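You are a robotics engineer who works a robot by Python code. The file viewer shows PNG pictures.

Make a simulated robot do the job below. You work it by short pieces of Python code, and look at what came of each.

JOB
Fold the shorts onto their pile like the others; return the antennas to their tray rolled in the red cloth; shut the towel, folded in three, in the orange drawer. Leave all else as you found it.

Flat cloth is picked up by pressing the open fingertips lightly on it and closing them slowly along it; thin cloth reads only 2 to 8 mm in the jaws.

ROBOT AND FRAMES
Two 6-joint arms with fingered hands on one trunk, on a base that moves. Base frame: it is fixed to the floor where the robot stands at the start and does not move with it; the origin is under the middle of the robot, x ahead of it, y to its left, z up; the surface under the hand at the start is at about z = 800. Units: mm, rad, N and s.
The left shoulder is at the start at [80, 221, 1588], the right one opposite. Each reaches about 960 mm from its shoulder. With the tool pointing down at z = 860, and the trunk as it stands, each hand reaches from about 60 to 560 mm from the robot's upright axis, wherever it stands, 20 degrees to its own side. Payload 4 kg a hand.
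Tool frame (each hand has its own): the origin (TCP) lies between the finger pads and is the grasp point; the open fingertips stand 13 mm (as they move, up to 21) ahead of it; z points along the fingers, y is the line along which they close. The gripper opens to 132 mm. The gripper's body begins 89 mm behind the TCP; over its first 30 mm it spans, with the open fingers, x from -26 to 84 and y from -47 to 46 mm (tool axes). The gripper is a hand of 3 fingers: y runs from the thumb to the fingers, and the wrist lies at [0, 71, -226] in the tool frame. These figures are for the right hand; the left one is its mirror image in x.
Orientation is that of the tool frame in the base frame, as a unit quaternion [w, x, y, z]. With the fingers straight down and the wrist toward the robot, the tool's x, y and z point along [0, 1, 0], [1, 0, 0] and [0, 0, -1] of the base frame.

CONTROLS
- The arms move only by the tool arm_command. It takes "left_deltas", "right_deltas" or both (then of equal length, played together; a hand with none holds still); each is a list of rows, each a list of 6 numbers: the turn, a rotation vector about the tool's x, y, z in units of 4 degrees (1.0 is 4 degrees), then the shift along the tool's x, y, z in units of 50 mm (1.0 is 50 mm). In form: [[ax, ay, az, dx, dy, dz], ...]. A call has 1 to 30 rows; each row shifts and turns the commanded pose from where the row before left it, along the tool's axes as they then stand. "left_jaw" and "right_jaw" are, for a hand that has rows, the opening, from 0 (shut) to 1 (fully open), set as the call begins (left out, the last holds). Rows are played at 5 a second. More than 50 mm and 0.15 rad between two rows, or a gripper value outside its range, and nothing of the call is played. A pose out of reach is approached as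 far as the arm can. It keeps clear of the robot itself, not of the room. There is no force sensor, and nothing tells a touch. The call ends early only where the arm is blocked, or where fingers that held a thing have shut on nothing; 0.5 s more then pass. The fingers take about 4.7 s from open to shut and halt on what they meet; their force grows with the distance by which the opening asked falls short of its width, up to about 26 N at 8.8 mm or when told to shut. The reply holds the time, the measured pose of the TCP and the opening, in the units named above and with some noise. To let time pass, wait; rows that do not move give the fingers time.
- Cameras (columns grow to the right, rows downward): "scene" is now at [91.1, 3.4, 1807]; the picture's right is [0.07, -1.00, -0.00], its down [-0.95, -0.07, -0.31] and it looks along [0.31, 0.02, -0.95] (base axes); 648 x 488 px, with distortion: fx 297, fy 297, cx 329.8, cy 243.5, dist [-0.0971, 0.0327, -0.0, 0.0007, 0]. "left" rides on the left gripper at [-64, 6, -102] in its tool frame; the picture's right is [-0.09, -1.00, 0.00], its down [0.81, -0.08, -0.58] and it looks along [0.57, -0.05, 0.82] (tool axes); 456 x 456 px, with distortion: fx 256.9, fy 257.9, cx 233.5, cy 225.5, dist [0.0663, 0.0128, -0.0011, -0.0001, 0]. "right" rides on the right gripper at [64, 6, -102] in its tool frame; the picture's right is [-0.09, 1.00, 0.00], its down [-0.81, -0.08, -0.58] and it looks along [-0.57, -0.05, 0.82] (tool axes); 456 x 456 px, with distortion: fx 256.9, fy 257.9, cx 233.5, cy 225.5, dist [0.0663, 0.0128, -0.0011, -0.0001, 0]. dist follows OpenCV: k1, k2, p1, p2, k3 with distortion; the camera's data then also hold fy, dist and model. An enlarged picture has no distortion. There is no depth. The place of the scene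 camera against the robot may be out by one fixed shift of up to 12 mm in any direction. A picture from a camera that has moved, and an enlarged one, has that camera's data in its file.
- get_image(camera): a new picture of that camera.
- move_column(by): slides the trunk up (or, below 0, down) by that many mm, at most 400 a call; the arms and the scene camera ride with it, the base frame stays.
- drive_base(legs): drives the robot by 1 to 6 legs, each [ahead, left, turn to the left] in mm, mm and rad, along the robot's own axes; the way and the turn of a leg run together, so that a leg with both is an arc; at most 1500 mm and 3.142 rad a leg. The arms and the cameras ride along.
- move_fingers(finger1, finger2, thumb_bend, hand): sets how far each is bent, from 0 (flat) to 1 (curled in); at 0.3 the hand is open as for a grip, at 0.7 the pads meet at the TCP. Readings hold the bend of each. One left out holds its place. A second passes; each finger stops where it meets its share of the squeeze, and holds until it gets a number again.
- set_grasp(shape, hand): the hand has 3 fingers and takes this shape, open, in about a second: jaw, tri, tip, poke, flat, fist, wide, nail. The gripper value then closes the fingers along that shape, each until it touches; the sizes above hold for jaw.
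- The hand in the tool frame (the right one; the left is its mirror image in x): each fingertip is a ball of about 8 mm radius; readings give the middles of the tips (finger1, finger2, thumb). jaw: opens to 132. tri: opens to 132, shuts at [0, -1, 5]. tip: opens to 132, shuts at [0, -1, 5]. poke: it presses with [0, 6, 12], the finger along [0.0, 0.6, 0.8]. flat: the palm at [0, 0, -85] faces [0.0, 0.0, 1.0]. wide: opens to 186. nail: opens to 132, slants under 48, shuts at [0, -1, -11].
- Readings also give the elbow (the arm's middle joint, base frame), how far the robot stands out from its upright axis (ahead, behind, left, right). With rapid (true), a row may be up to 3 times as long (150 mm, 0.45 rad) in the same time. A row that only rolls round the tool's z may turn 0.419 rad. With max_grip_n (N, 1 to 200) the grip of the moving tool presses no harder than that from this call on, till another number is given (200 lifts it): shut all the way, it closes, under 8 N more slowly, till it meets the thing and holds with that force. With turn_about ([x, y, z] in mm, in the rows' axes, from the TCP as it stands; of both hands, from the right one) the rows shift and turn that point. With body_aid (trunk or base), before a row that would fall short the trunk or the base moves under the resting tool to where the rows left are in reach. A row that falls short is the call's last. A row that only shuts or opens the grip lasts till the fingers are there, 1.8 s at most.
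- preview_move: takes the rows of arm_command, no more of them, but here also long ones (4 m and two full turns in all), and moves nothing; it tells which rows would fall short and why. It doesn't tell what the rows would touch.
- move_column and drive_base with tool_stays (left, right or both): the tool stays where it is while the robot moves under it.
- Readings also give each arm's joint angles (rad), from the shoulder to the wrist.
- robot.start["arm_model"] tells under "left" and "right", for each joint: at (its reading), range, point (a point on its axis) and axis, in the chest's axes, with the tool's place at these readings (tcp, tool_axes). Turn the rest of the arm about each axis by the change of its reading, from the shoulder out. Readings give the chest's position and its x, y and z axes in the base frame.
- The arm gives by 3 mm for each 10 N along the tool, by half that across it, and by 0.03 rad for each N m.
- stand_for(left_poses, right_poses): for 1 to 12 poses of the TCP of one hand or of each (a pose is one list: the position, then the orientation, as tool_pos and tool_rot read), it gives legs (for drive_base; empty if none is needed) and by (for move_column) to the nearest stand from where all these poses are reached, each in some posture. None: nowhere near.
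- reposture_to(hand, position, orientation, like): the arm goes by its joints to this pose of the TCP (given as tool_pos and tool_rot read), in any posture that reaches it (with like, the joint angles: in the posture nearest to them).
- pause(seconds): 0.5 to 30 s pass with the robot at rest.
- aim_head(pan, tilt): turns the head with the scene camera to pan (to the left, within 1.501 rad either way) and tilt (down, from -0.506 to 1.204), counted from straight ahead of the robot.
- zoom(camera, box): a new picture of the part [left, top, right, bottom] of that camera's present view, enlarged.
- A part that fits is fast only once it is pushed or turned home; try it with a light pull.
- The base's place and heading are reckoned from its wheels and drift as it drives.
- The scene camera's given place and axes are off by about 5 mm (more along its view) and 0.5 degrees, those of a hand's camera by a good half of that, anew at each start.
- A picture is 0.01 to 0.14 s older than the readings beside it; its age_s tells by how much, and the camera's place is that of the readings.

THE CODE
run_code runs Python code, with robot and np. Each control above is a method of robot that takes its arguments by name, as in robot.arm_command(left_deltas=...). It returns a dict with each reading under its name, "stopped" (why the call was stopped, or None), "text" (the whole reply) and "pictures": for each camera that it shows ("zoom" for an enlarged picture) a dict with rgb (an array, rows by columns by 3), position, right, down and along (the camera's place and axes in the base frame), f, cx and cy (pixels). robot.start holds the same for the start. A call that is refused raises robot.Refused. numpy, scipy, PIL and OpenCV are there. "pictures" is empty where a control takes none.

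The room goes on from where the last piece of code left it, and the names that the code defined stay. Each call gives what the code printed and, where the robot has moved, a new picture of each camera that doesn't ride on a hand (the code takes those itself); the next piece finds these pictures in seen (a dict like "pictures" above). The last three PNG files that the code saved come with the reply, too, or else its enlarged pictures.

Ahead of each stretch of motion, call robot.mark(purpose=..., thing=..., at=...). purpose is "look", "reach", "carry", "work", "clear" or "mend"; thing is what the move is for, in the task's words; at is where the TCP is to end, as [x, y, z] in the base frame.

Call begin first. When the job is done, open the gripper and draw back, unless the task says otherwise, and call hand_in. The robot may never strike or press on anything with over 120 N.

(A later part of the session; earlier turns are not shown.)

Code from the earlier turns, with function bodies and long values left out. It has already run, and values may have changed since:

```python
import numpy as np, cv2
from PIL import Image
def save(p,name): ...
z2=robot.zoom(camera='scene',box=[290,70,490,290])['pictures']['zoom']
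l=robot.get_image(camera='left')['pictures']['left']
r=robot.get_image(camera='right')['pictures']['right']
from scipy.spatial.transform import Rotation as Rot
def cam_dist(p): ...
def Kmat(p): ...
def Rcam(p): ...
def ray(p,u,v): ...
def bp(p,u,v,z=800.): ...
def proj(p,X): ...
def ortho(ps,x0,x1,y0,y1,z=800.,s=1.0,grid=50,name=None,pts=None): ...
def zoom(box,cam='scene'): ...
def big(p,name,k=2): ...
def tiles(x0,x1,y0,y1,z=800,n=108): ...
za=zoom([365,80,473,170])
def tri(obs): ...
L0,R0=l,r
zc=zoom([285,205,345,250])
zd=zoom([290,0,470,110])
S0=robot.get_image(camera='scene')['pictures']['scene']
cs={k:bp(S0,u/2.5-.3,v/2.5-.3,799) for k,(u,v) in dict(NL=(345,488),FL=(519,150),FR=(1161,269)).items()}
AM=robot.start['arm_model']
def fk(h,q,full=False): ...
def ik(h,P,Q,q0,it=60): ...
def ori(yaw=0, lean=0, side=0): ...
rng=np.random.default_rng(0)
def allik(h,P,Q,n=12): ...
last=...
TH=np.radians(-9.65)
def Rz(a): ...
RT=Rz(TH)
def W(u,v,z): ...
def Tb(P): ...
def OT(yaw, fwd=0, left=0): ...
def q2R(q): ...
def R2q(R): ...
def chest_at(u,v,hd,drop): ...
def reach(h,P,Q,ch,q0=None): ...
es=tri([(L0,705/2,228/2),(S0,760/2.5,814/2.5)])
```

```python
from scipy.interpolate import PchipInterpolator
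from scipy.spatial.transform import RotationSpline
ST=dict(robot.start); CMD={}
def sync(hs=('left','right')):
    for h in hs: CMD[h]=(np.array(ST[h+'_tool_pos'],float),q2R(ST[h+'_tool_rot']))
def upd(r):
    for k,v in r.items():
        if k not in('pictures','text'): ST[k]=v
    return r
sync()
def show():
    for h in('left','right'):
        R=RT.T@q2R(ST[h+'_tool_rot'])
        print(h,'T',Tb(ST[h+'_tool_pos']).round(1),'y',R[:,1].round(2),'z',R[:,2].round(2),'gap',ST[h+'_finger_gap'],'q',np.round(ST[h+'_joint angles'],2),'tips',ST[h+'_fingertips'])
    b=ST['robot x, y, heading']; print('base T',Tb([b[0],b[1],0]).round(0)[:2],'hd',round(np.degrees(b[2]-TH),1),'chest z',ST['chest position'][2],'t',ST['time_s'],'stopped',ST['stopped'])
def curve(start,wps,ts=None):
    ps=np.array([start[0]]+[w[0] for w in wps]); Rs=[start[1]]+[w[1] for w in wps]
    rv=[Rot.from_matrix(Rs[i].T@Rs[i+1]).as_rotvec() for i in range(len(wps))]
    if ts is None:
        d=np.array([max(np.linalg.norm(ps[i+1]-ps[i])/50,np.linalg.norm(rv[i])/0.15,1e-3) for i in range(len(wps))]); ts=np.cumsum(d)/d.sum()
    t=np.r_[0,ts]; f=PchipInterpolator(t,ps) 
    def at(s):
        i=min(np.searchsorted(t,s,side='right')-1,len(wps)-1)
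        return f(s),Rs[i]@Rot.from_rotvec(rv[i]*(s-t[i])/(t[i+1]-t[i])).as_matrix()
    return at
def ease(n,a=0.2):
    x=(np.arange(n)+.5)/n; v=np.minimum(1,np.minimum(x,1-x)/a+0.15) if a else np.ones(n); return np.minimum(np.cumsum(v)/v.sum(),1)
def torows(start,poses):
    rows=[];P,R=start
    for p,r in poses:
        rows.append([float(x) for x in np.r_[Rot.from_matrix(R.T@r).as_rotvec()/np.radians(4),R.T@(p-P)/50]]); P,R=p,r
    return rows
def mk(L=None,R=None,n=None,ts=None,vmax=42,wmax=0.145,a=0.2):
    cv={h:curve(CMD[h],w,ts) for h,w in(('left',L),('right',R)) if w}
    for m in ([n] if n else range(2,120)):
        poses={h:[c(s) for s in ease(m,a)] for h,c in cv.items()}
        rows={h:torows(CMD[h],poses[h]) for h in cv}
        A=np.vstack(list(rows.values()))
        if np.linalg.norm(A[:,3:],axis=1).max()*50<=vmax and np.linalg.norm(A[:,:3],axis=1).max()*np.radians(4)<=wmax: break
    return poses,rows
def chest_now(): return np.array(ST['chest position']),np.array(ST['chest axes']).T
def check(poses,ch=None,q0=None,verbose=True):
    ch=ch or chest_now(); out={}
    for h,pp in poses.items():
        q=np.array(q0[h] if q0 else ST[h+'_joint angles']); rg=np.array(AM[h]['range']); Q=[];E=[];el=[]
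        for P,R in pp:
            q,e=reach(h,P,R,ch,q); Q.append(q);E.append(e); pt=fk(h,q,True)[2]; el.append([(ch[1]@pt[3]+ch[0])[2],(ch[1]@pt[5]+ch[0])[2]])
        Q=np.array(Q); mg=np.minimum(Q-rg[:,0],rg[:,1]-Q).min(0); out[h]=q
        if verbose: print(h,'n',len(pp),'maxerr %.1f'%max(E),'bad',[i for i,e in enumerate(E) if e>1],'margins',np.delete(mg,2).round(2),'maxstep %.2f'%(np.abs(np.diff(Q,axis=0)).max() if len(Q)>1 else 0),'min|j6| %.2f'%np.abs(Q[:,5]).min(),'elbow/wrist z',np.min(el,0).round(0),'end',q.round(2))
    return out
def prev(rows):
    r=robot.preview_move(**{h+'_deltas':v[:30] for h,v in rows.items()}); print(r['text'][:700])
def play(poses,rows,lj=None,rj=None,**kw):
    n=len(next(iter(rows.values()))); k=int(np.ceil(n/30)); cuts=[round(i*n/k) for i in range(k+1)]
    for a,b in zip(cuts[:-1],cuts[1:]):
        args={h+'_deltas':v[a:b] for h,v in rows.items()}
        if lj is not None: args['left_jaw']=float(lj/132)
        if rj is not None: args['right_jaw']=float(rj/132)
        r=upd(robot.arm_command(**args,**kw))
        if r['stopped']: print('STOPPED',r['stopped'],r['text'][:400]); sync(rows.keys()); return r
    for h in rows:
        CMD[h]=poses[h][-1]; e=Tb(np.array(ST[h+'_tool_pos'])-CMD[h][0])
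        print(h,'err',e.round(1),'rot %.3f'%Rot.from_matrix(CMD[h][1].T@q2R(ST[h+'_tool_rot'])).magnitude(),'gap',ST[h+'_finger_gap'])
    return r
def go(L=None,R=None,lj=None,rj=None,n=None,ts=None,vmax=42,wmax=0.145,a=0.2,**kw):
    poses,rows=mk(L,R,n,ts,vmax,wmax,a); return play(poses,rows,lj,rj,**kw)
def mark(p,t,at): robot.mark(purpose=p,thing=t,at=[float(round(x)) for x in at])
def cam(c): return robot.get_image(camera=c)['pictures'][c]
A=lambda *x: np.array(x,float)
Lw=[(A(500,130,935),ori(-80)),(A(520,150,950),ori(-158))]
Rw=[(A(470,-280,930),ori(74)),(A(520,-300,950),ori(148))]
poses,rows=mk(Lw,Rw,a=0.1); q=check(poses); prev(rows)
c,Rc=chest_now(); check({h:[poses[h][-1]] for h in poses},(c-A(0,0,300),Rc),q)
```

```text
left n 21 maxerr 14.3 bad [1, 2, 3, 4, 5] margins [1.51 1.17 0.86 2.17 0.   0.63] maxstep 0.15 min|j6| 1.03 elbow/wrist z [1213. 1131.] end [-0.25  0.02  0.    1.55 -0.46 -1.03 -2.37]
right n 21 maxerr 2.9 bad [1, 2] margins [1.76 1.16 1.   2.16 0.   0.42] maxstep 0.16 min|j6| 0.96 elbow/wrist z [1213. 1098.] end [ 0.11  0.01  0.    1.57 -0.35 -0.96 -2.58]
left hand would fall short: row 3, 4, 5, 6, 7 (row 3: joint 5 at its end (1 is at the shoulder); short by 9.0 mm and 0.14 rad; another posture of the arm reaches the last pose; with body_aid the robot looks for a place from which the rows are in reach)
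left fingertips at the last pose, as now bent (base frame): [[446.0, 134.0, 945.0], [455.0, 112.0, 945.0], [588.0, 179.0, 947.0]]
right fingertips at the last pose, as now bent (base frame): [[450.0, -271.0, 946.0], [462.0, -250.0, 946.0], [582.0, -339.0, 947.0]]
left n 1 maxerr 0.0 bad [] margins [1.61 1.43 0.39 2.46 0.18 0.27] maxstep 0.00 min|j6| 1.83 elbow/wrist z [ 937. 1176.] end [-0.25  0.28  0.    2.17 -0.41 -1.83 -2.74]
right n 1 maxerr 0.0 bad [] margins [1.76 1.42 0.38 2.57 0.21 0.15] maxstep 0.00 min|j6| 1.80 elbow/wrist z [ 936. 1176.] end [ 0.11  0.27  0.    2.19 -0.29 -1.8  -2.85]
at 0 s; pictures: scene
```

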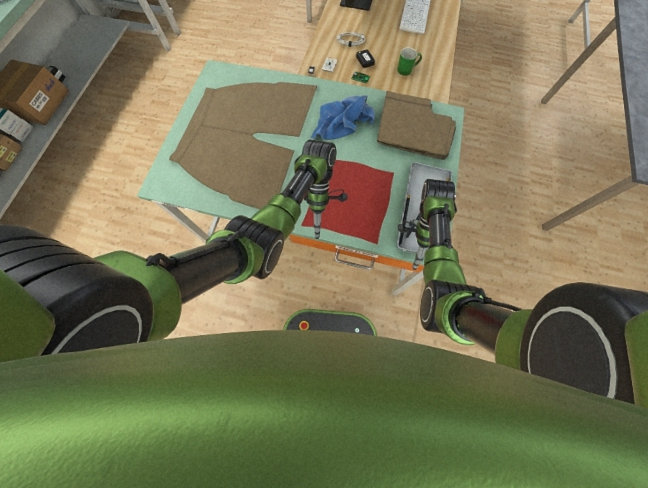

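```python
Lw=[(A(492,85,915),ori(-35,-6)),(A(515,125,935),ori(-95)),(A(545,150,950),ori(-158))]
Rw=[(A(435,-263,890),ori(33,-6)),(A(490,-285,930),ori(90)),(A(545,-300,950),ori(148))]
poses,rows=mk(Lw,Rw,a=0.1); q=check(poses)
txt=robot.preview_move(**{h+'_deltas':v for h,v in rows.items()})['text']; print(txt[:400])
if 'fall short' not in txt:
    mark('reach','shorts',W(982,800,818))
    play(poses,rows,lj=56,rj=56); show()
```

```text
left n 21 maxerr 9.3 bad [2, 3, 4, 5] margins [1.48 1.24 0.72 2.16 0.   0.62] maxstep 0.16 min|j6| 1.01 elbow/wrist z [1217. 1130.] end [-0.24  0.08  0.    1.48 -0.46 -1.01 -2.38]
right n 21 maxerr 6.3 bad [1, 2, 3] margins [1.76 1.22 1.07 2.16 0.   0.43] maxstep 0.16 min|j6| 0.95 elbow/wrist z [1216. 1096.] end [ 0.1   0.07  0.    1.49 -0.36 -0.95 -2.57]
left hand would fall short: row 3, 4, 6 (row 3: joint 5 at its end (1 is at the shoulder); short by 4.0 mm and 0.087 rad; another posture of the arm reaches the last pose; with body_aid the robot looks for a place from which the rows are in reach)
right hand would fall short: row 3 (row 3: joint 5 at its end (1 is at the shoulder); short by 8.0 mm and 0.14 rad; another posture of the arm reaches t
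at 0 s; pictures: scene
```

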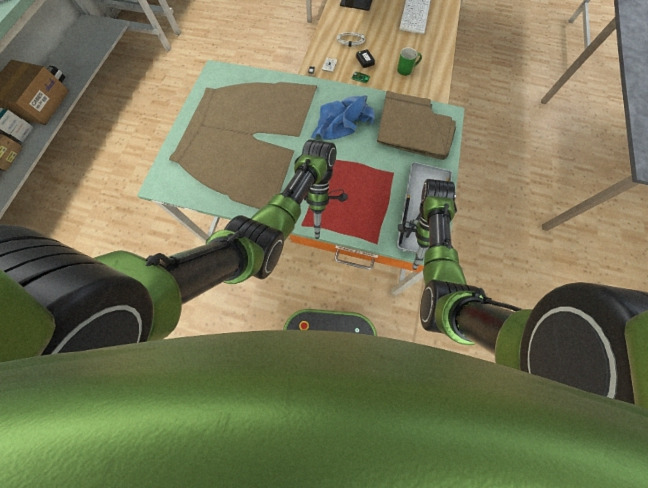

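```python
Lw=[(A(492,85,915),ori(-35,7)),(A(515,125,935),ori(-95)),(A(545,150,950),ori(-158))]
Rw=[(A(435,-263,890),ori(33,7)),(A(490,-285,930),ori(90)),(A(545,-300,950),ori(148))]
poses,rows=mk(Lw,Rw,a=0.1); q=check(poses)
def clean(rows):
    txt=robot.preview_move(**{h+'_deltas':v[:30] for h,v in rows.items()})['text']
    if 'would fall short' in txt: print(txt[:700]); return False
    return True
if clean(rows):
    mark('reach','shorts',W(982,800,818))
    play(poses,rows,lj=56,rj=56); show()
```

```text
left n 21 maxerr 0.0 bad [] margins [1.5  1.24 0.88 2.16 0.01 0.62] maxstep 0.16 min|j6| 1.01 elbow/wrist z [1217. 1131.] end [-0.24  0.08  0.    1.48 -0.46 -1.01 -2.38]
right n 21 maxerr 0.0 bad [] margins [1.76 1.21 1.07 2.16 0.01 0.43] maxstep 0.16 min|j6| 0.95 elbow/wrist z [1216. 1097.] end [ 0.1   0.07  0.    1.49 -0.36 -0.95 -2.57]
left err [-1.  -0.1  0.7] rot 0.004 gap 55.2
right err [-0.3  0.  -0.2] rot 0.002 gap 56.0
left T [511.1 239.2 950.7] y [-0.85 -0.52 -0.  ] z [ 0. -0. -1.] gap 55.2 q [-0.24  0.07  0.    1.5  -0.46 -1.01 -2.39] tips [[-12.8, 35.8, 4.8], [12.7, 36.3, 5.5], [-0.3, -37.3, 3.8]]
right T [ 587.3 -204.3  949.8] y [-0.92  0.38  0.  ] z [-0.  0. -1.] gap 56.0 q [ 0.1   0.07  0.    1.5  -0.35 -0.95 -2.57] tips [[11.8, 35.7, 4.9], [-11.7, 36.5, 4.6], [0.1, -37.2, 4.6]]
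base T [-4.  2.] hd 9.8 chest z 1587.4 t 5.3 stopped None
at 5 s; pictures: scene
```

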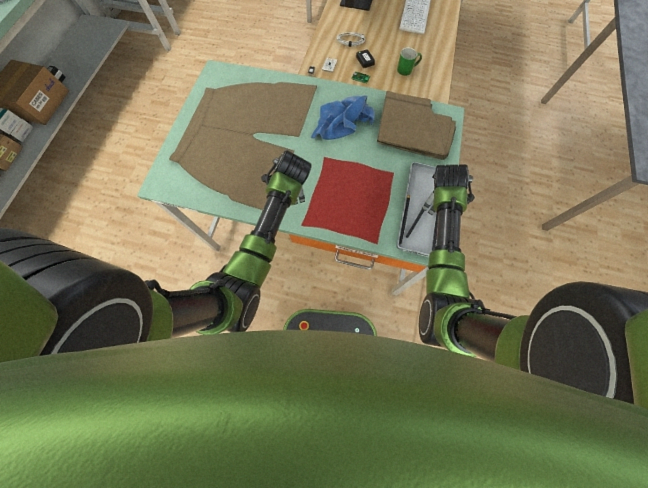

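```python
L1=cam('left'); R1=cam('right'); S1=cam('scene')
def pair(a,b,name='lr.png',k=2): big(np.hstack([a['rgb'],b['rgb']]),name,k)
pair(L1,R1)
T1=tiles(350,1150,-450,200,n=120)
ortho(T1,300,900,-480,300,s=2,name='o.png')
```

```text
at 5 s; pictures: lr.png, o.png
```

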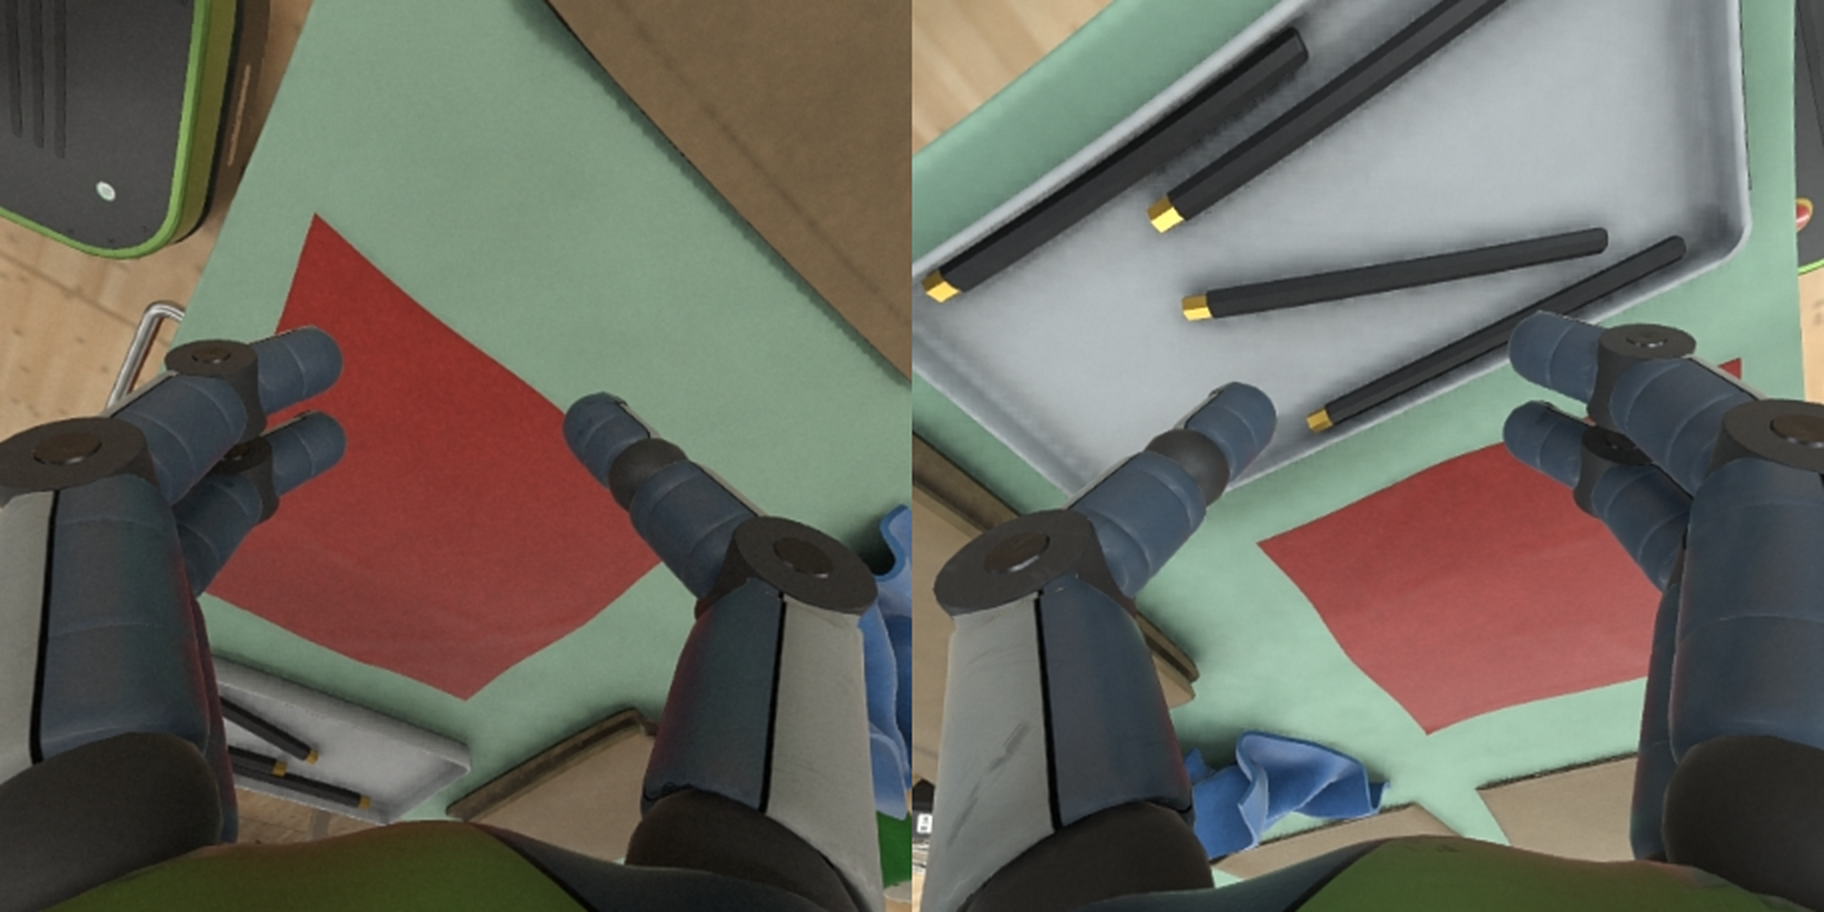

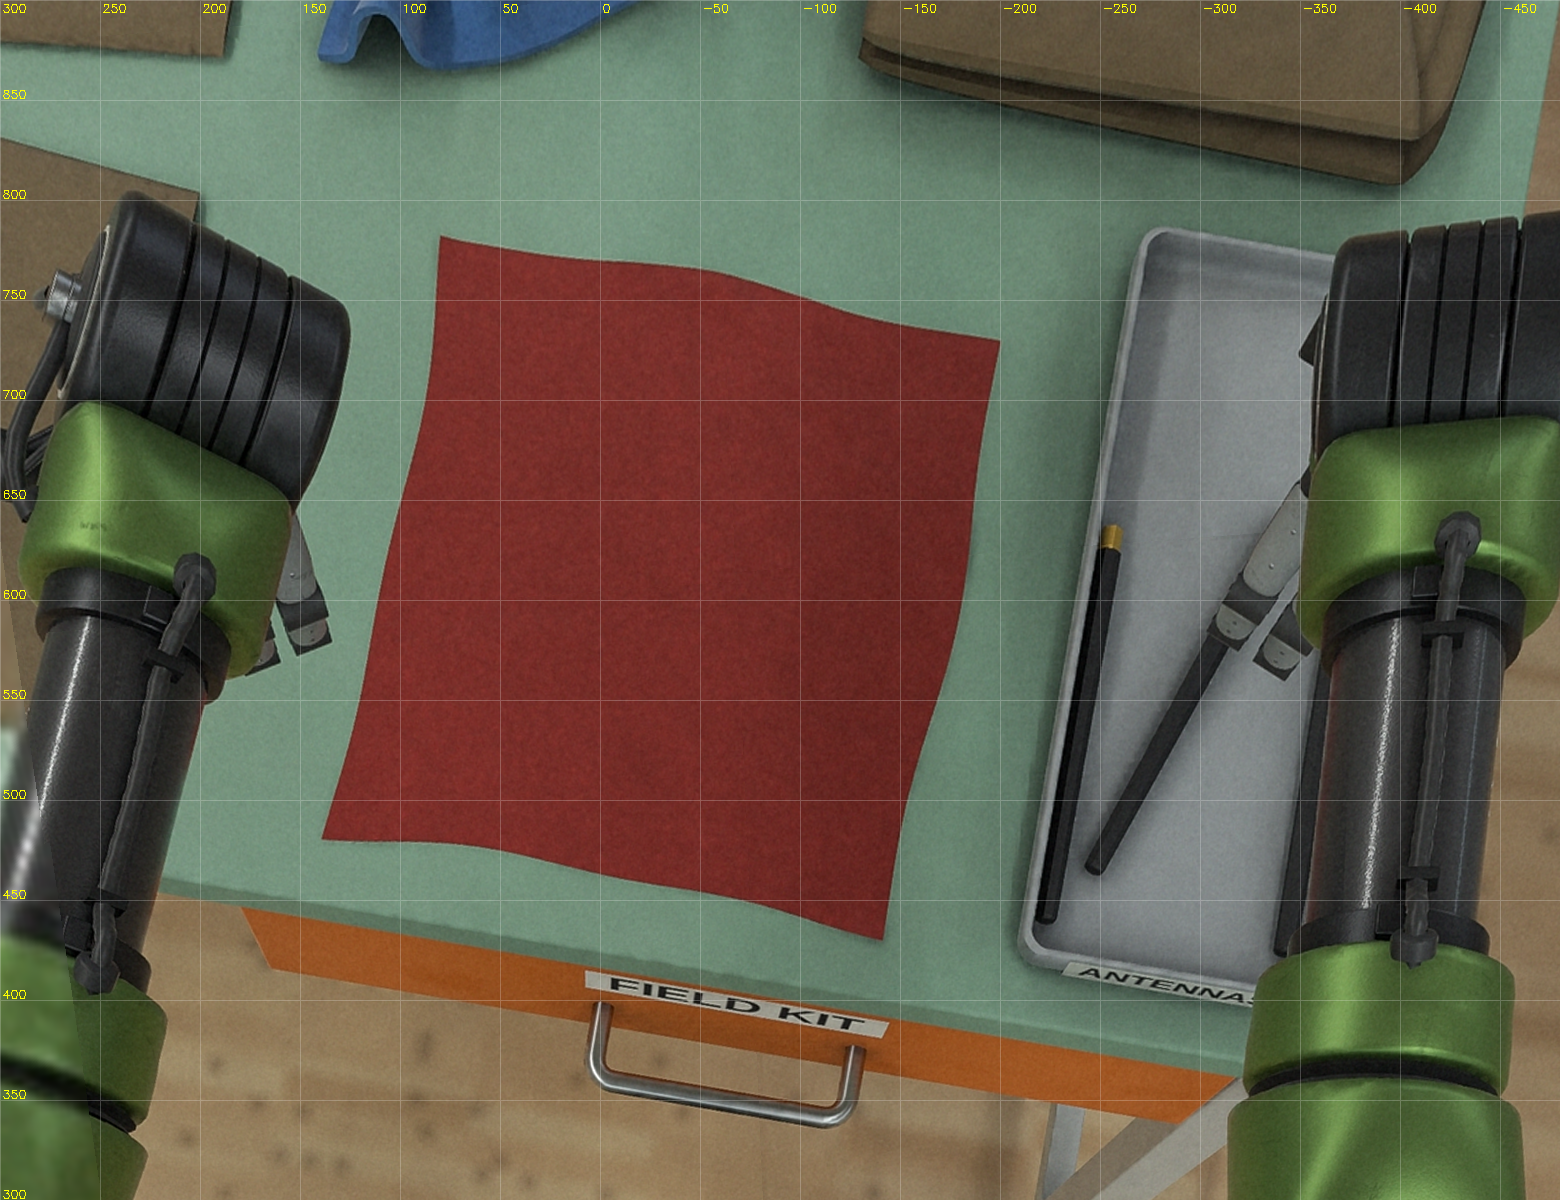

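```python
def Lp(p,u,v): return (p,u/2-.25,v/2-.25)
def Rp(p,u,v): return (p,(u-912)/2-.25,v/2-.25)
def Sp(p,x,y,z=800): uv=proj(p,[x,y,z])[0]; return (p,uv[0],uv[1])
print('NL',tri([(L0,231.8,216.3),Lp(L1,315,212),Sp(S1,481,139)]))
print('FR',tri([Lp(L1,467,700),Rp(R1,1256,543)]),tri([Lp(L1,467,700),Rp(R1,1256,543),Sp(S1,729.5,-200)]))
print('FL',tri([Rp(R1,1427,735),Sp(S1,782,80)]))
print('NR',tri([Rp(R1,1741,358),Sp(S1,430,-141.5)]))
mark('reach','shorts',W(982,800,818))
r=upd(robot.move_column(by=-300,tool_stays='both')); print(r['text'][:200]); show()
```

```text
NL (array([480.2, 136. , 803.6]), [2.9, 2.5, 2.6])
FR (array([ 725.6, -199.6,  798.1]), [2.0, 2.0]) (array([ 727. , -199.8,  798.6]), [3.5, 0.7, 2.9])
FL (array([779.3,  80.2, 800.8]), [1.8, 1.8])
NR (array([ 429.7, -141.8,  799.7]), [0.5, 0.5])
time_s: 10.5
left_tool_pos: [543.8, 150.2, 950.7]
left_tool_rot: [0.0, 0.829, -0.56, 0.002]
left_finger_gap: 55.2
left_shape: jaw
left_bend: [0.53, 0.53, 0.53]
left_fingertips: [[-12.8, 35.8, 4.8], [1
left T [510.9 239.2 950.7] y [-0.85 -0.52 -0.  ] z [ 0. -0. -1.] gap 55.2 q [-0.24  0.31  0.    2.11 -0.39 -1.8  -2.73] tips [[-12.8, 35.8, 4.8], [12.7, 36.3, 5.5], [-0.3, -37.3, 3.8]]
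right T [ 586.9 -204.4  950.3] y [-0.92  0.38  0.  ] z [-0.  0. -1.] gap 56.0 q [ 0.1   0.31  0.    2.12 -0.29 -1.77 -2.84] tips [[11.8, 35.7, 4.9], [-11.7, 36.5, 4.6], [0.1, -37.2, 4.6]]
base T [-4.  2.] hd 9.8 chest z 1290.1 t 10.5 stopped None
at 10 s; pictures: scene
```

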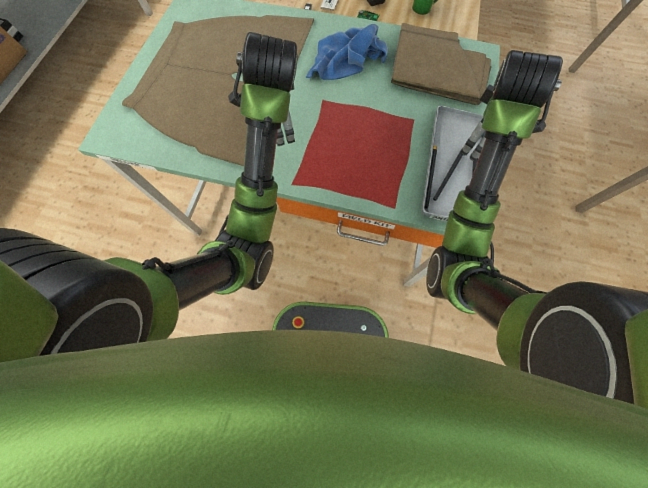

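```python
zp2=zoom([385,15,505,105]); big(zp2,'zp2.png')
def drive(u,v,hd=None,**kw):
    b=ST['robot x, y, heading']; d=Rz(-b[2])@(W(u,v,0)-A(b[0],b[1],0))
    turn=0 if hd is None else float(np.radians(hd)+TH-b[2])
    d=Rz(-turn/2)@d*(1 if abs(turn)<1e-6 else (turn/2)/np.sin(turn/2))
    r=upd(robot.drive_base(legs=[[float(d[0]),float(d[1]),turn]],**kw)); sync(); 
    if r['stopped']: print(r['text'][:300])
    return r
drive(245,520,12)
upd(robot.aim_head(pan=-0.12,tilt=0.95)); show()
```

```text
left T [754.5 764.8 950.4] y [-0.84 -0.55 -0.  ] z [ 0. -0. -1.] gap 55.2 q [-0.24  0.31  0.    2.11 -0.39 -1.8  -2.73] tips [[-12.8, 35.8, 4.8], [12.7, 36.3, 5.5], [-0.3, -37.3, 3.8]]
right T [842.8 323.1 950. ] y [-0.94  0.35  0.  ] z [-0.  0. -1.] gap 56.0 q [ 0.1   0.31  0.    2.11 -0.29 -1.77 -2.84] tips [[11.8, 35.7, 4.9], [-11.7, 36.5, 4.6], [0.1, -37.2, 4.6]]
base T [252. 513.] hd 11.0 chest z 1290.0 t 15.4 stopped None
at 15 s; pictures: scene, zp2.png
```

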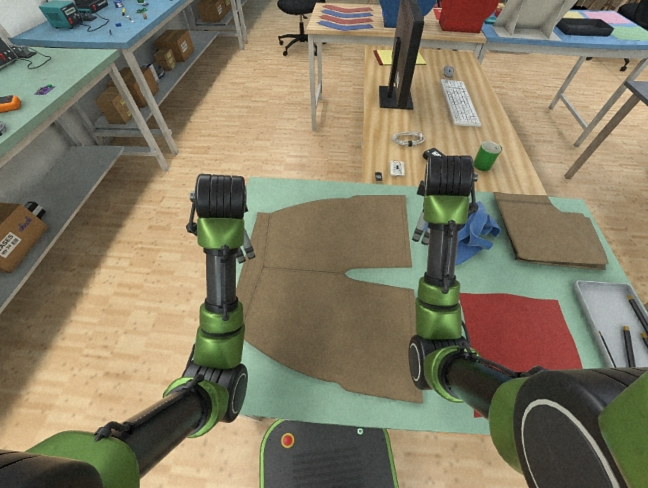

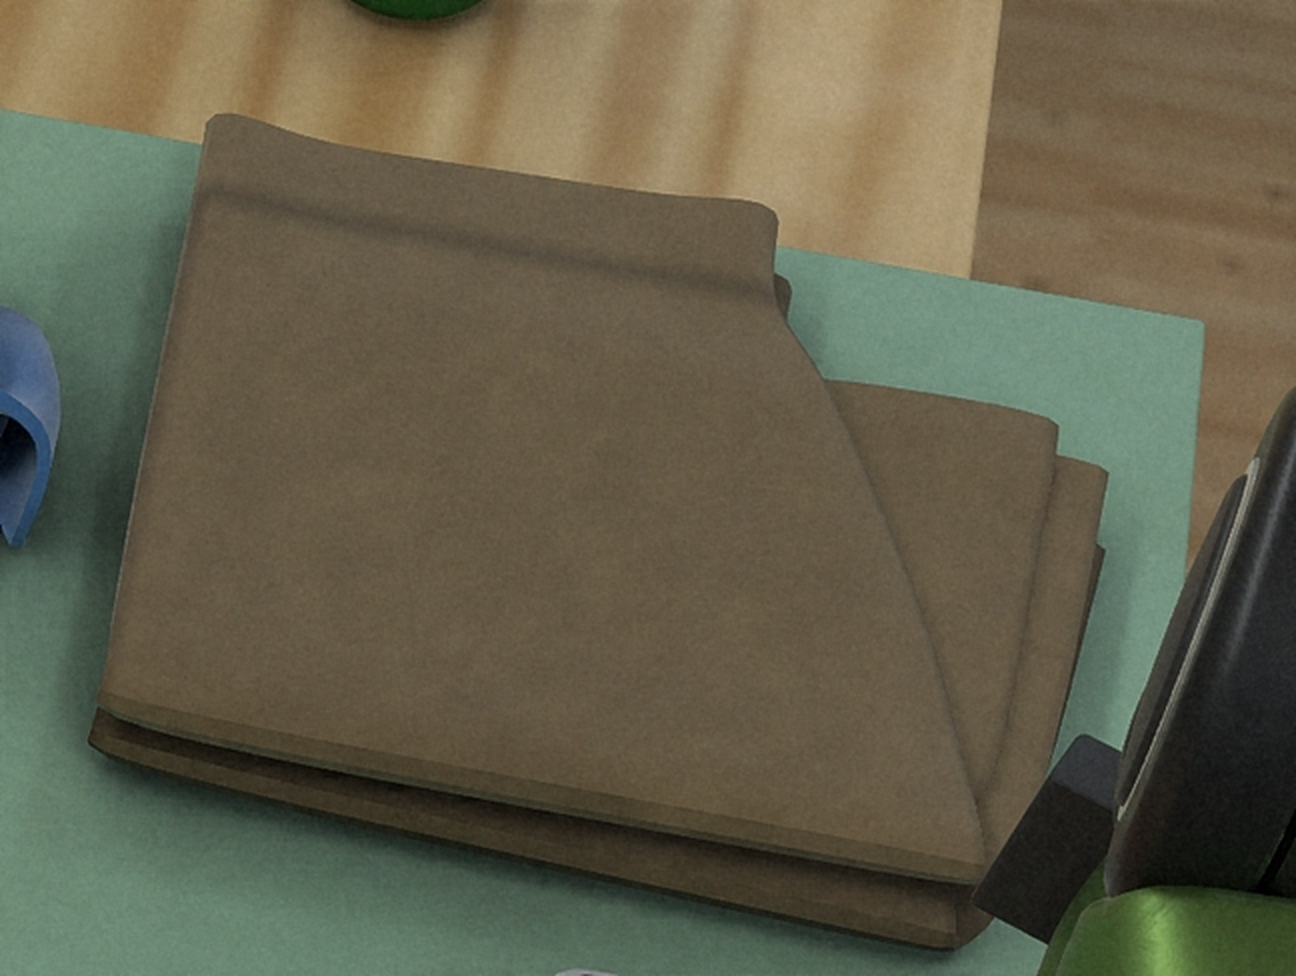

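```python
def toT(p):
    q=dict(p)
    for k in('position','right','down','along'): q[k]=RT.T@np.array(p[k],float)
    return q
def orthoT(ps,*a,**k):
    if isinstance(ps,dict): ps=[ps]
    return ortho([toT(p) for p in ps],*a,**k)
def tilesT(u0,u1,v0,v1,z=800,n=140):
    s=cam('scene'); c=proj(s,[W(u,v,z) for u in np.linspace(u0,u1,5) for v in np.linspace(v0,v1,5)])
    c=c[(c>-5000).all(1)]
    a0,b0=np.maximum(c.min(0)-3,0); a1,b1=np.minimum(c.max(0)+3,[648,488]); out=[s]; m=n*.75
    nu=int(np.ceil((a1-a0)/(n*0.8))); nv=int(np.ceil((b1-b0)/(m*0.8)))
    for i in range(nu):
        for j in range(nv):
            cu=a0+(i+.5)*(a1-a0)/nu; cv=b0+(j+.5)*(b1-b0)/nv
            out.append(zoom([max(0,cu-n/2),max(0,cv-m/2),min(648,cu+n/2),min(488,cv+m/2)]))
    return out
def top(u0,u1,v0,v1,z=800,s=None,n=160,name='o.png',pts=None):
    s=s or min(1500/(v1-v0),1200/(u1-u0)); t=tilesT(u0,u1,v0,v1,z,n); orthoT(t,u0,u1,v0,v1,z=z,s=s,name=name,pts=pts); return t
T2=top(400,1200,200,900,z=803)
zp3=zoom([485,180,615,280]); big(zp3,'zp3.png')
L2=cam('left');R2=cam('right');pair(L2,R2)
def Z(p,u,v): return (p,u/2-.25,v/2-.25)
for nm,a,b in [('wb left',(303,141),(212,117)),('wb right',(762,228),(775,210)),('leg in',(984,411),(1057,424)),('leg out',(1024,452),(1107,472)),('low leg',(1025,510),(1104,548)),('top fold L',(201,664),(98,700)),('low fold L',(196,684),(88,742)),('low fold R',(885,861),(955,948)),('table',(1117,303),(1204,322))]:
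    X,e=tri([Z(za,*a),Z(zp2,*b)]); print(nm,Tb(X).round(0),e)
```

```text
wb left [1129.   26.  833.] [0.9, 0.9]
wb right [1127. -165.  835.] [0.2, 0.2]
leg in [1065. -267.  826.] [0.6, 0.6]
leg out [1051. -285.  823.] [0.5, 0.5]
low leg [1035. -292.  810.] [0.2, 0.2]
top fold L [860.  18. 838.] [0.4, 0.4]
low fold L [868.  18. 815.] [0.5, 0.5]
low fold R [ 853. -257.  814.] [0.6, 0.6]
table [1155. -321.  805.] [0.8, 0.8]
at 15 s; pictures: o.png, zp3.png, lr.png
```

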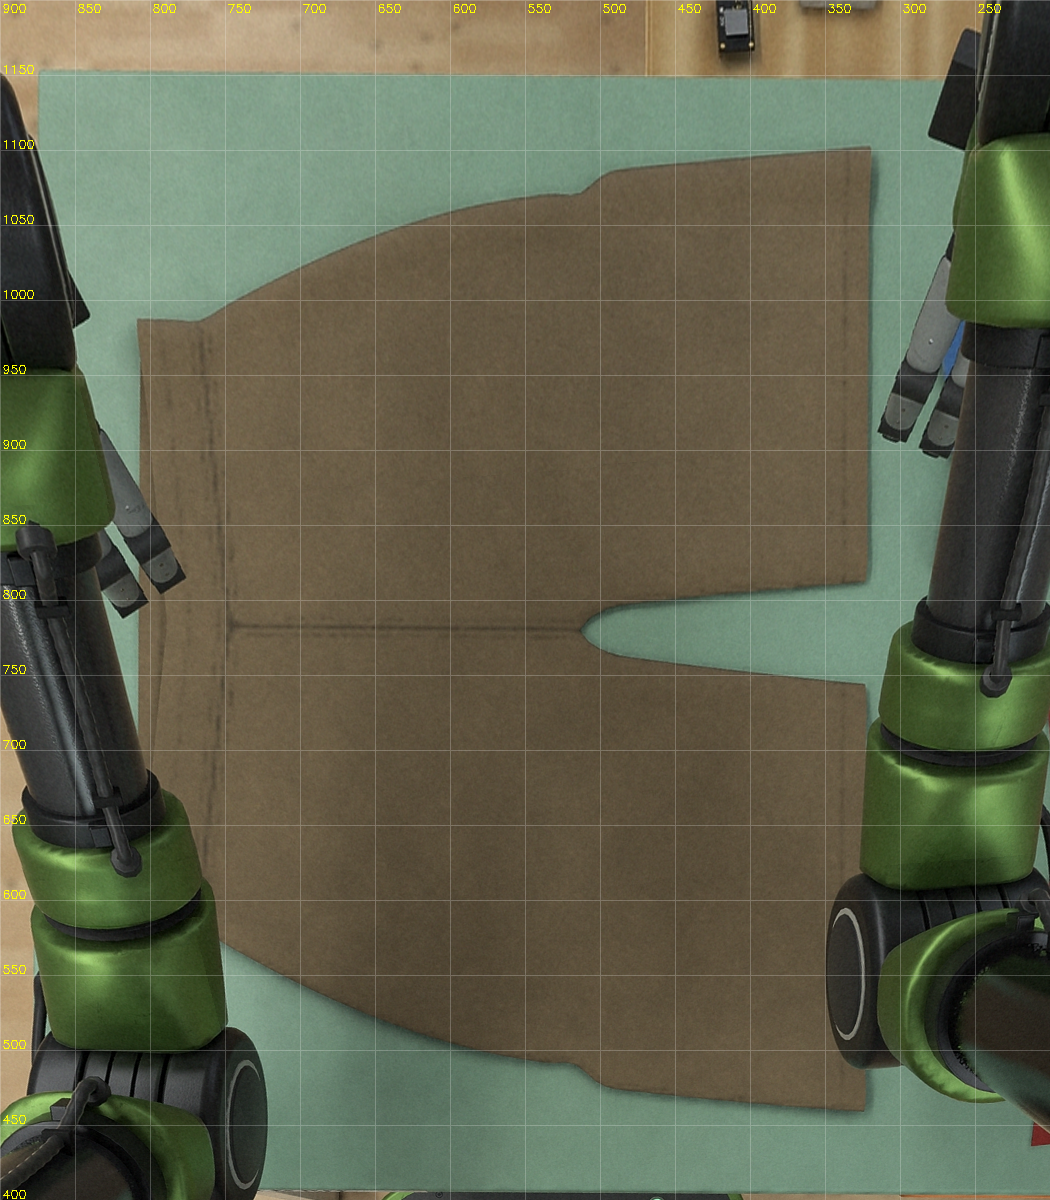

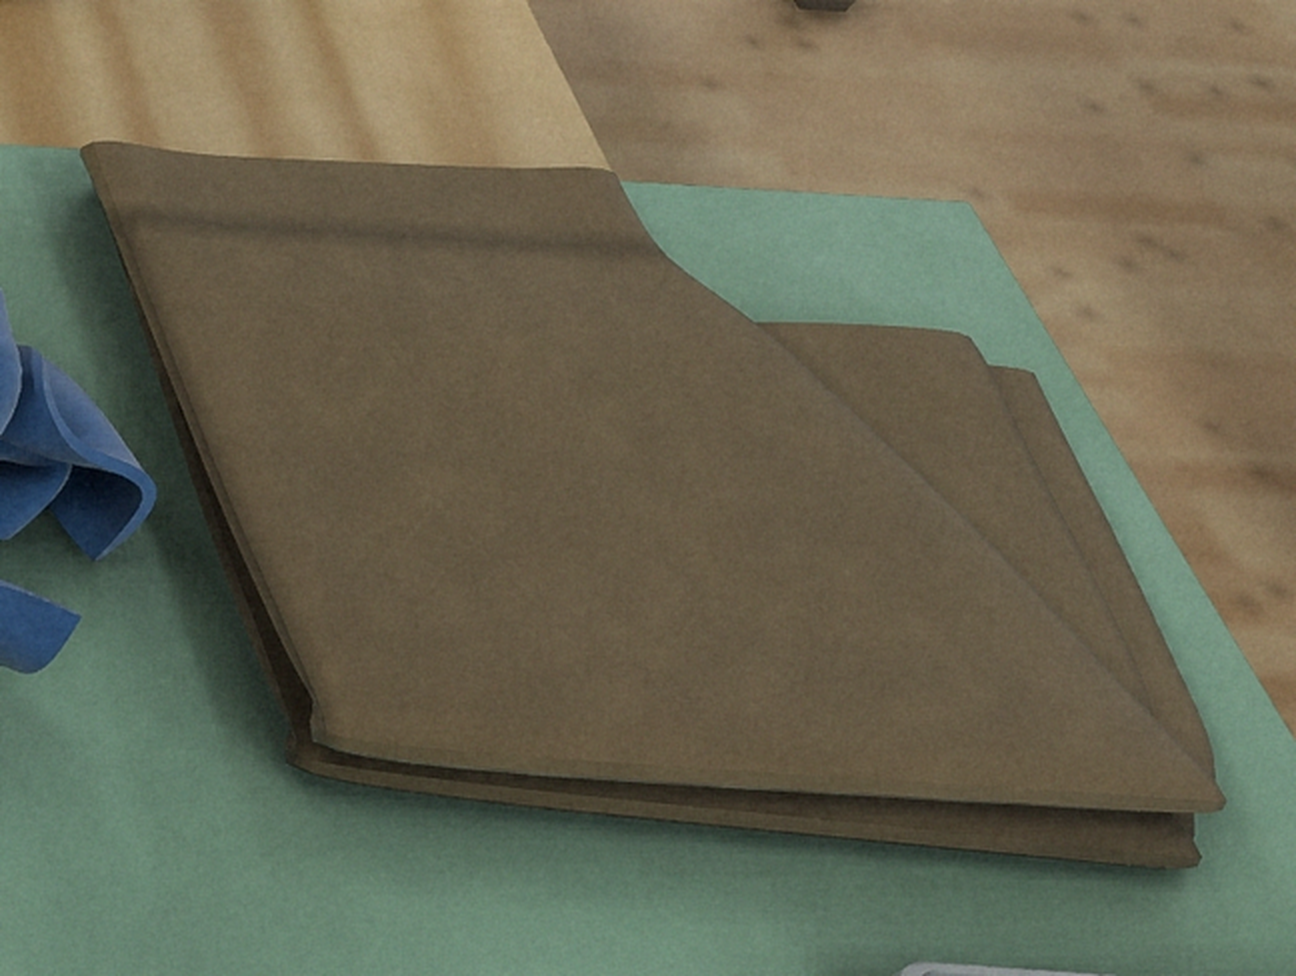

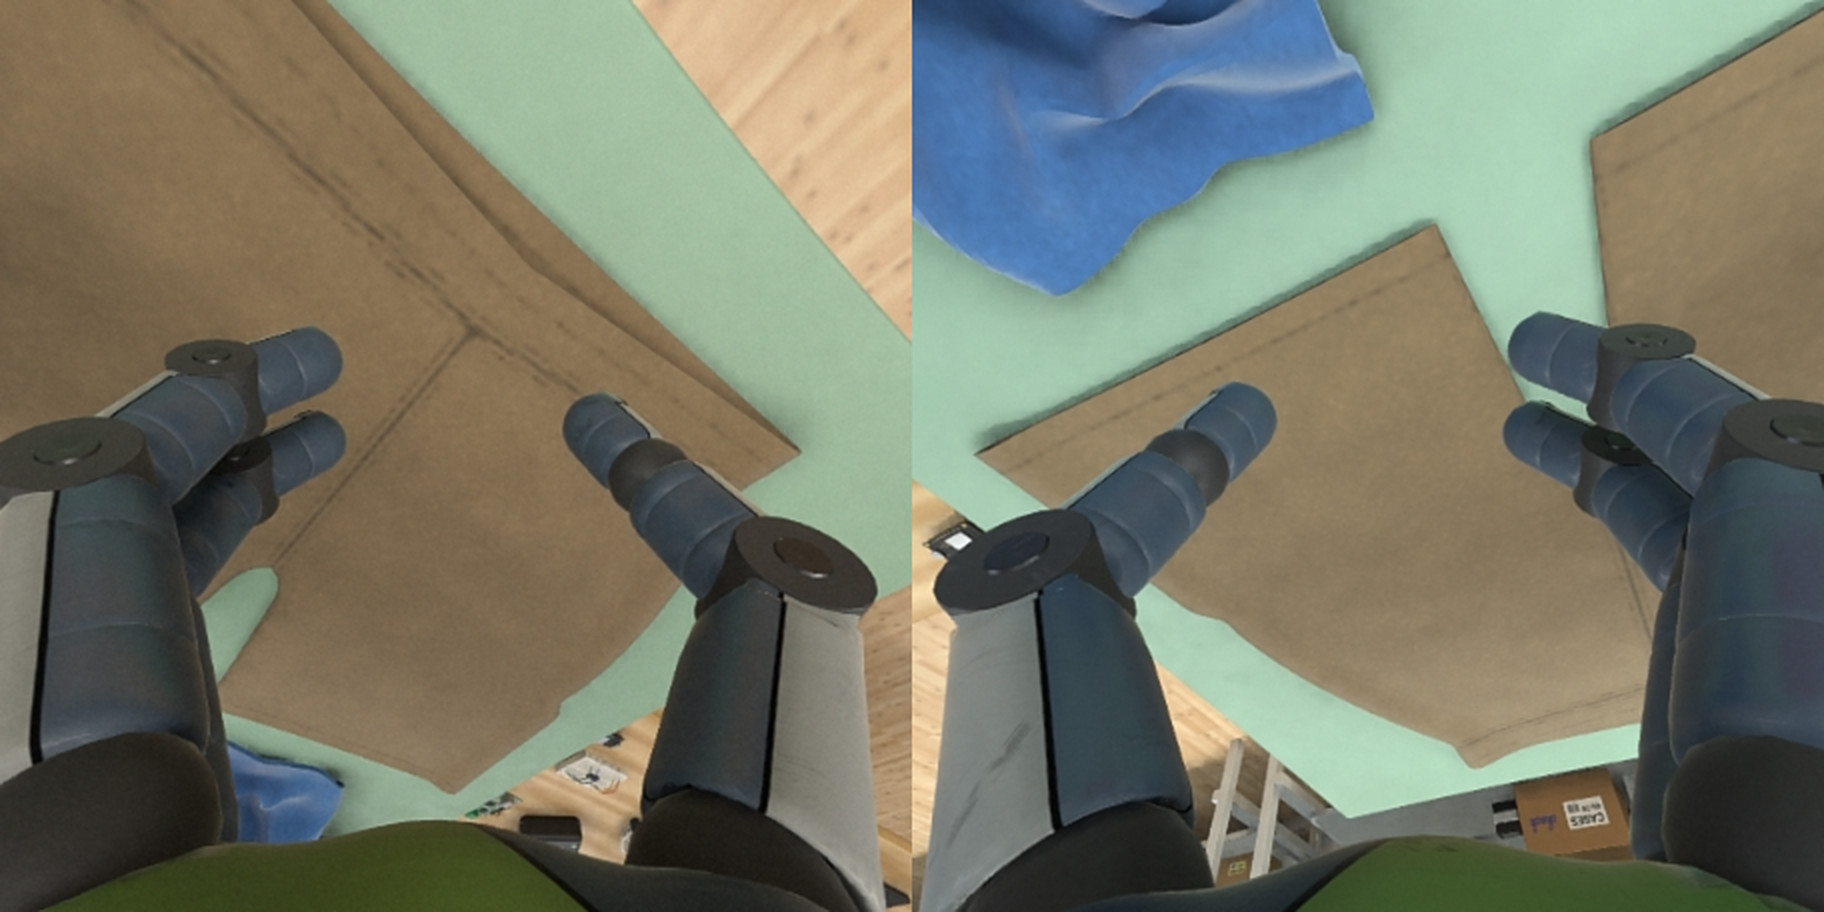

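```python
S2=T2[0]
def SpT(p,u,v,z=800): uv=proj(p,W(u,v,z))[0]; return (p,uv[0],uv[1])
def triT(o): X,e=tri(o); return Tb(X).round(1),e
def bpT(o,z): return Tb(bp(*o,z)).round(1)
print('fw',triT([Lp(L2,800,452),SpT(S2,987,808.5,803)]),bpT(Lp(L2,800,452),803))
print('fh',triT([Rp(R2,975,454),SpT(S2,1103,320,803)]),bpT(Rp(R2,975,454),803))
print('ih',triT([Rp(R2,1437,225),SpT(S2,813,323,803)]),triT([Rp(R2,1437,225),Lp(L2,219,708)]))
print('nih',triT([Rp(R2,1591,141),SpT(S2,744,324,803)]))
print('seam',triT([Lp(L2,470,331),SpT(S2,783,747,803)]))
print('crotch',triT([Lp(L2,272,568),SpT(S2,780,512,803)]))
gL=A(968,782,812.5); gR=A(1081,362,812.5); yL=-165; yR=163
Lw=[(W(930,780,900),OT(yL)),(W(*gL)+A(0,0,35),OT(yL))]
Rw=[(W(1030,355,905),OT(yR)),(W(*gR)+A(0,0,35),OT(yR))]
poses,rows=mk(Lw,Rw); check(poses); print(clean(rows))
check({'left':[(W(*gL),OT(yL))],'right':[(W(*gR),OT(yR))]})
```

```text
fw (array([964.9, 798.5, 821.7]), [4.9, 4.9]) [977.8 796.  803. ]
fh (array([1096.2,  321.9,  807.9]), [1.4, 1.4]) [1099.8  323.1  803. ]
ih (array([813.6, 323.4, 802.8]), [0.6, 0.6]) (array([819.3, 325.2, 801.9]), [5.4, 5.4])
nih (array([745.8, 323.7, 800.3]), [0.5, 0.5])
seam (array([775.1, 741.9, 818.5]), [1.0, 1.0])
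crotch (array([780.7, 512.1, 800.9]), [0.5, 0.5])
left n 9 maxerr 0.0 bad [] margins [1.64 1.45 0.52 2.49 0.24 0.08] maxstep 0.14 min|j6| 1.13 elbow/wrist z [ 951. 1073.] end [-0.16  0.71  0.    1.1  -0.16 -1.13 -2.89]
right n 9 maxerr 0.1 bad [] margins [1.77 1.33 0.52 2.57 0.27 0.17] maxstep 0.20 min|j6| 1.07 elbow/wrist z [ 951. 1073.] end [ 0.08  0.83  0.    0.87 -0.3  -1.07 -2.68]
True
left n 1 maxerr 0.1 bad [] margins [1.7  1.46 0.98 2.69 0.97 0.13] maxstep 0.00 min|j6| 1.03 elbow/wrist z [1028. 1038.] end [-0.16  0.7   0.    1.01 -0.17 -1.03 -2.88]
right n 1 maxerr 0.0 bad [] margins [1.78 1.33 0.73 2.55 1.04 0.36] maxstep 0.00 min|j6| 0.97 elbow/wrist z [1067. 1038.] end [ 0.08  0.83  0.    0.76 -0.32 -0.97 -2.64]
at 15 s; pictures: scene
```

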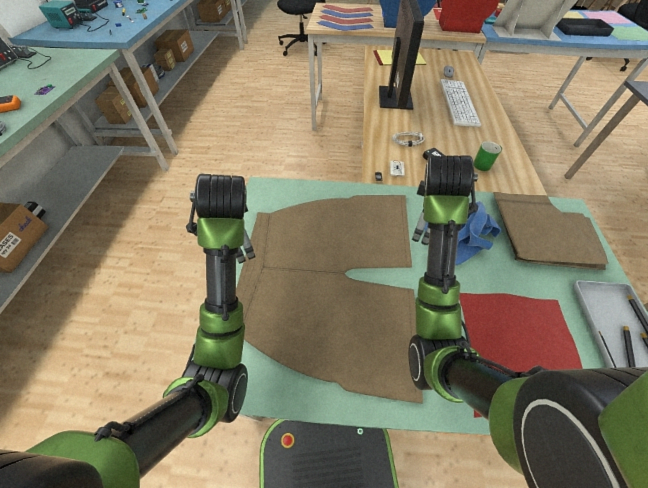

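```python
gL=A(962,778,812.5); gR=A(1077,362,812.5); yL=-163; yR=165
mark('reach','shorts',W(*gL))
go([(W(915,776,915),OT(yL)),(W(*gL)+A(0,0,40),OT(yL))],[(W(1020,355,918),OT(yR)),(W(*gR)+A(0,0,40),OT(yR))])
def tips(h,P=None,R=None,gap=None):
    P=np.array(ST[h+'_tool_pos']) if P is None else P; R=q2R(ST[h+'_tool_rot']) if R is None else R
    return np.array([P+R@np.array(t) for t in ST[h+'_fingertips']])
def hand_view(z=None,name='lr.png',extra=None):
    ims=[];ps=[]
    for h in('left','right'):
        p=cam(h); ps.append(p); im=cv2.resize(np.ascontiguousarray(p['rgb']),None,fx=2,fy=2,interpolation=cv2.INTER_LANCZOS4)
        if z is not None:
            t=tips(h); t[:,2]=z
            for q in proj(p,t): cv2.circle(im,(int(q[0]*2+.5),int(q[1]*2+.5)),6,(255,0,255),2)
        if extra is not None:
            for q in proj(p,extra): cv2.circle(im,(int(q[0]*2+.5),int(q[1]*2+.5)),4,(255,255,0),1)
        ims.append(im)
    Image.fromarray(np.hstack(ims)).save(name); return ps
L3,R3=hand_view(802)
```

```text
left err [-0.3 -0.5  0.2] rot 0.003 gap 55.4
right err [-0.6 -0.7  0.8] rot 0.004 gap 56.0
at 18 s; pictures: scene, lr.png
```

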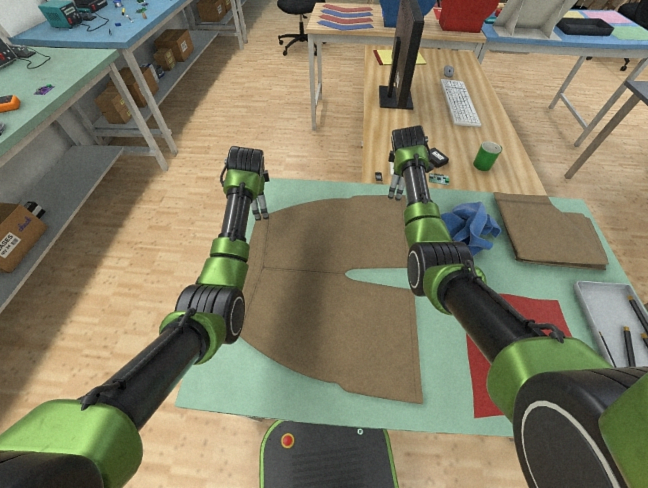

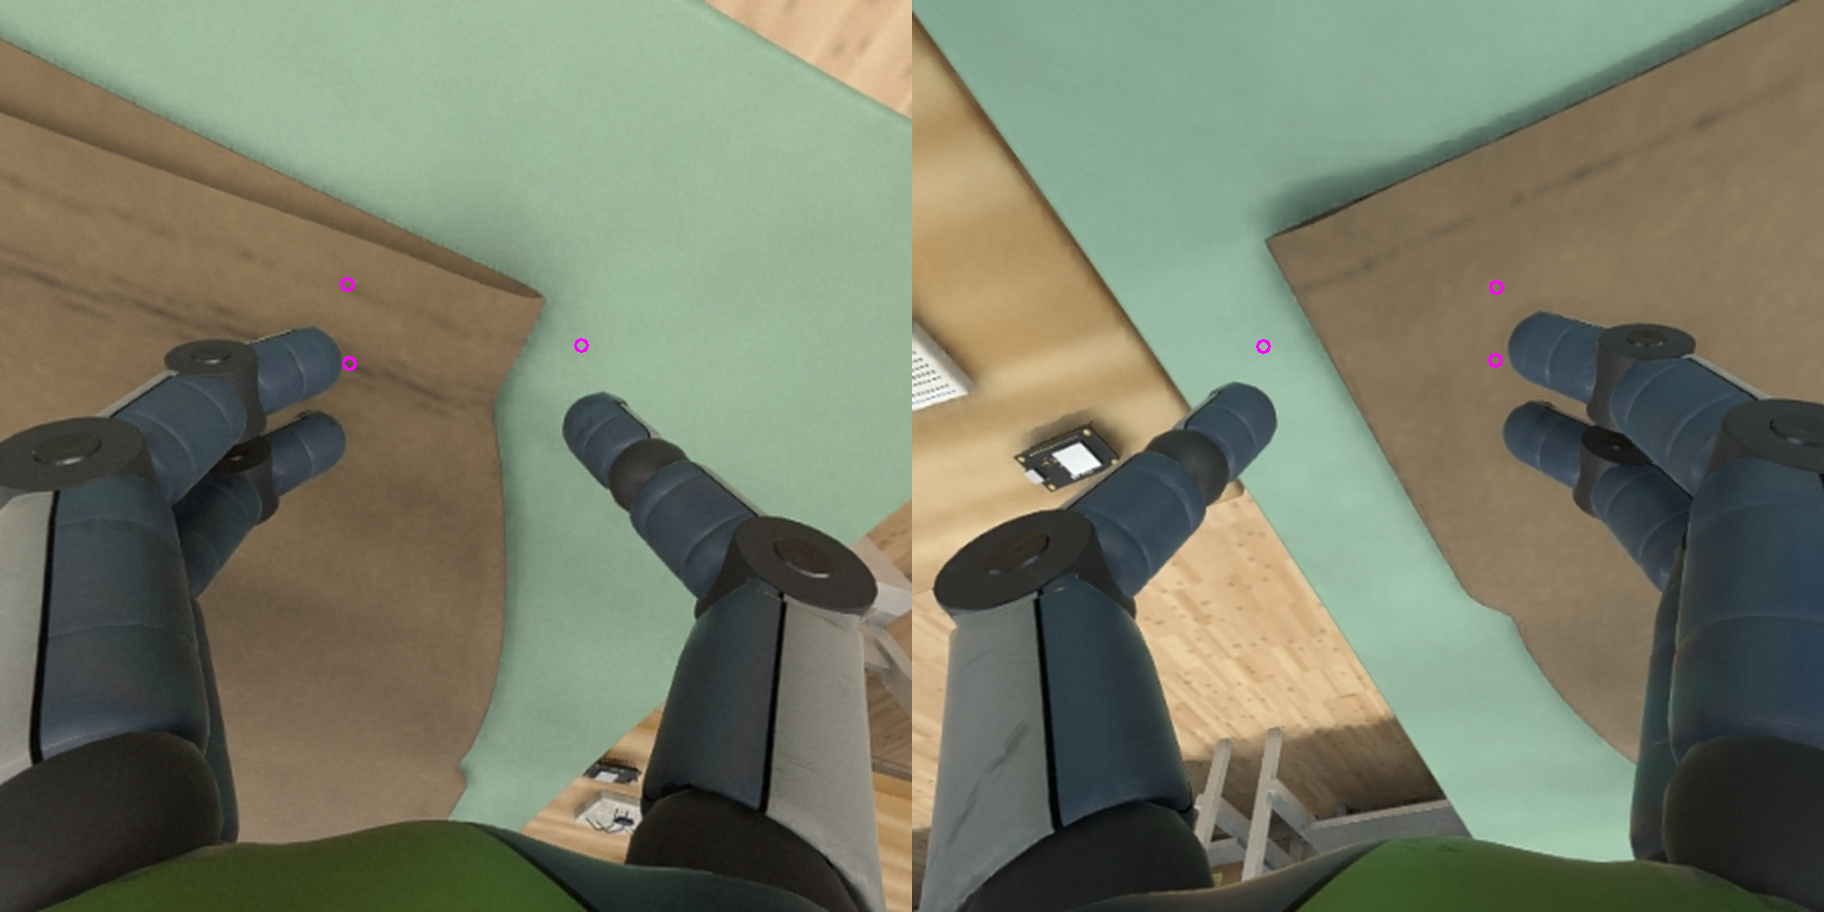

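```python
print('fw',triT([Lp(L2,800,452),Lp(L3,545,298)]),'fh',triT([Rp(R2,975,454),Rp(R3,1266,240)]))
go([(W(*gL)+A(0,0,8),OT(yL)),(W(962,778,811.5),OT(yL))],[(W(*gR)+A(0,0,8),OT(yR)),(W(1077,362,811.5),OT(yR))],n=6,ts=[.7,1])
show(); print(ST['left_bend'],ST['right_bend'])
_=hand_view(800)
```

```text
fw (array([980.1, 796.6, 800.5]), [0.8, 0.8]) fh (array([1095.2,  322.6,  807. ]), [0.4, 0.4])
left err [-0.1 -0.8  4.4] rot 0.002 gap 55.2
right err [-1.2 -0.6  4.5] rot 0.004 gap 56.0
left T [961.9 777.2 815.9] y [-0.96 -0.29  0.  ] z [-0. -0. -1.] gap 55.2 q [-0.18  0.67  0.    1.08 -0.2  -1.08 -2.83] tips [[-12.3, 34.3, 5.2], [11.3, 35.0, 4.2], [-0.3, -37.3, 3.8]]
right T [1075.8  361.4  816. ] y [-0.97  0.26 -0.  ] z [ 0.  0. -1.] gap 56.0 q [ 0.09  0.78  0.    0.87 -0.28 -1.   -2.7 ] tips [[11.8, 35.7, 4.9], [-11.7, 36.5, 4.6], [0.1, -37.2, 4.6]]
base T [252. 513.] hd 11.0 chest z 1290.3 t 19.8 stopped None
[0.54, 0.54, 0.53] [0.53, 0.53, 0.53]
at 20 s; pictures: scene, lr.png
```

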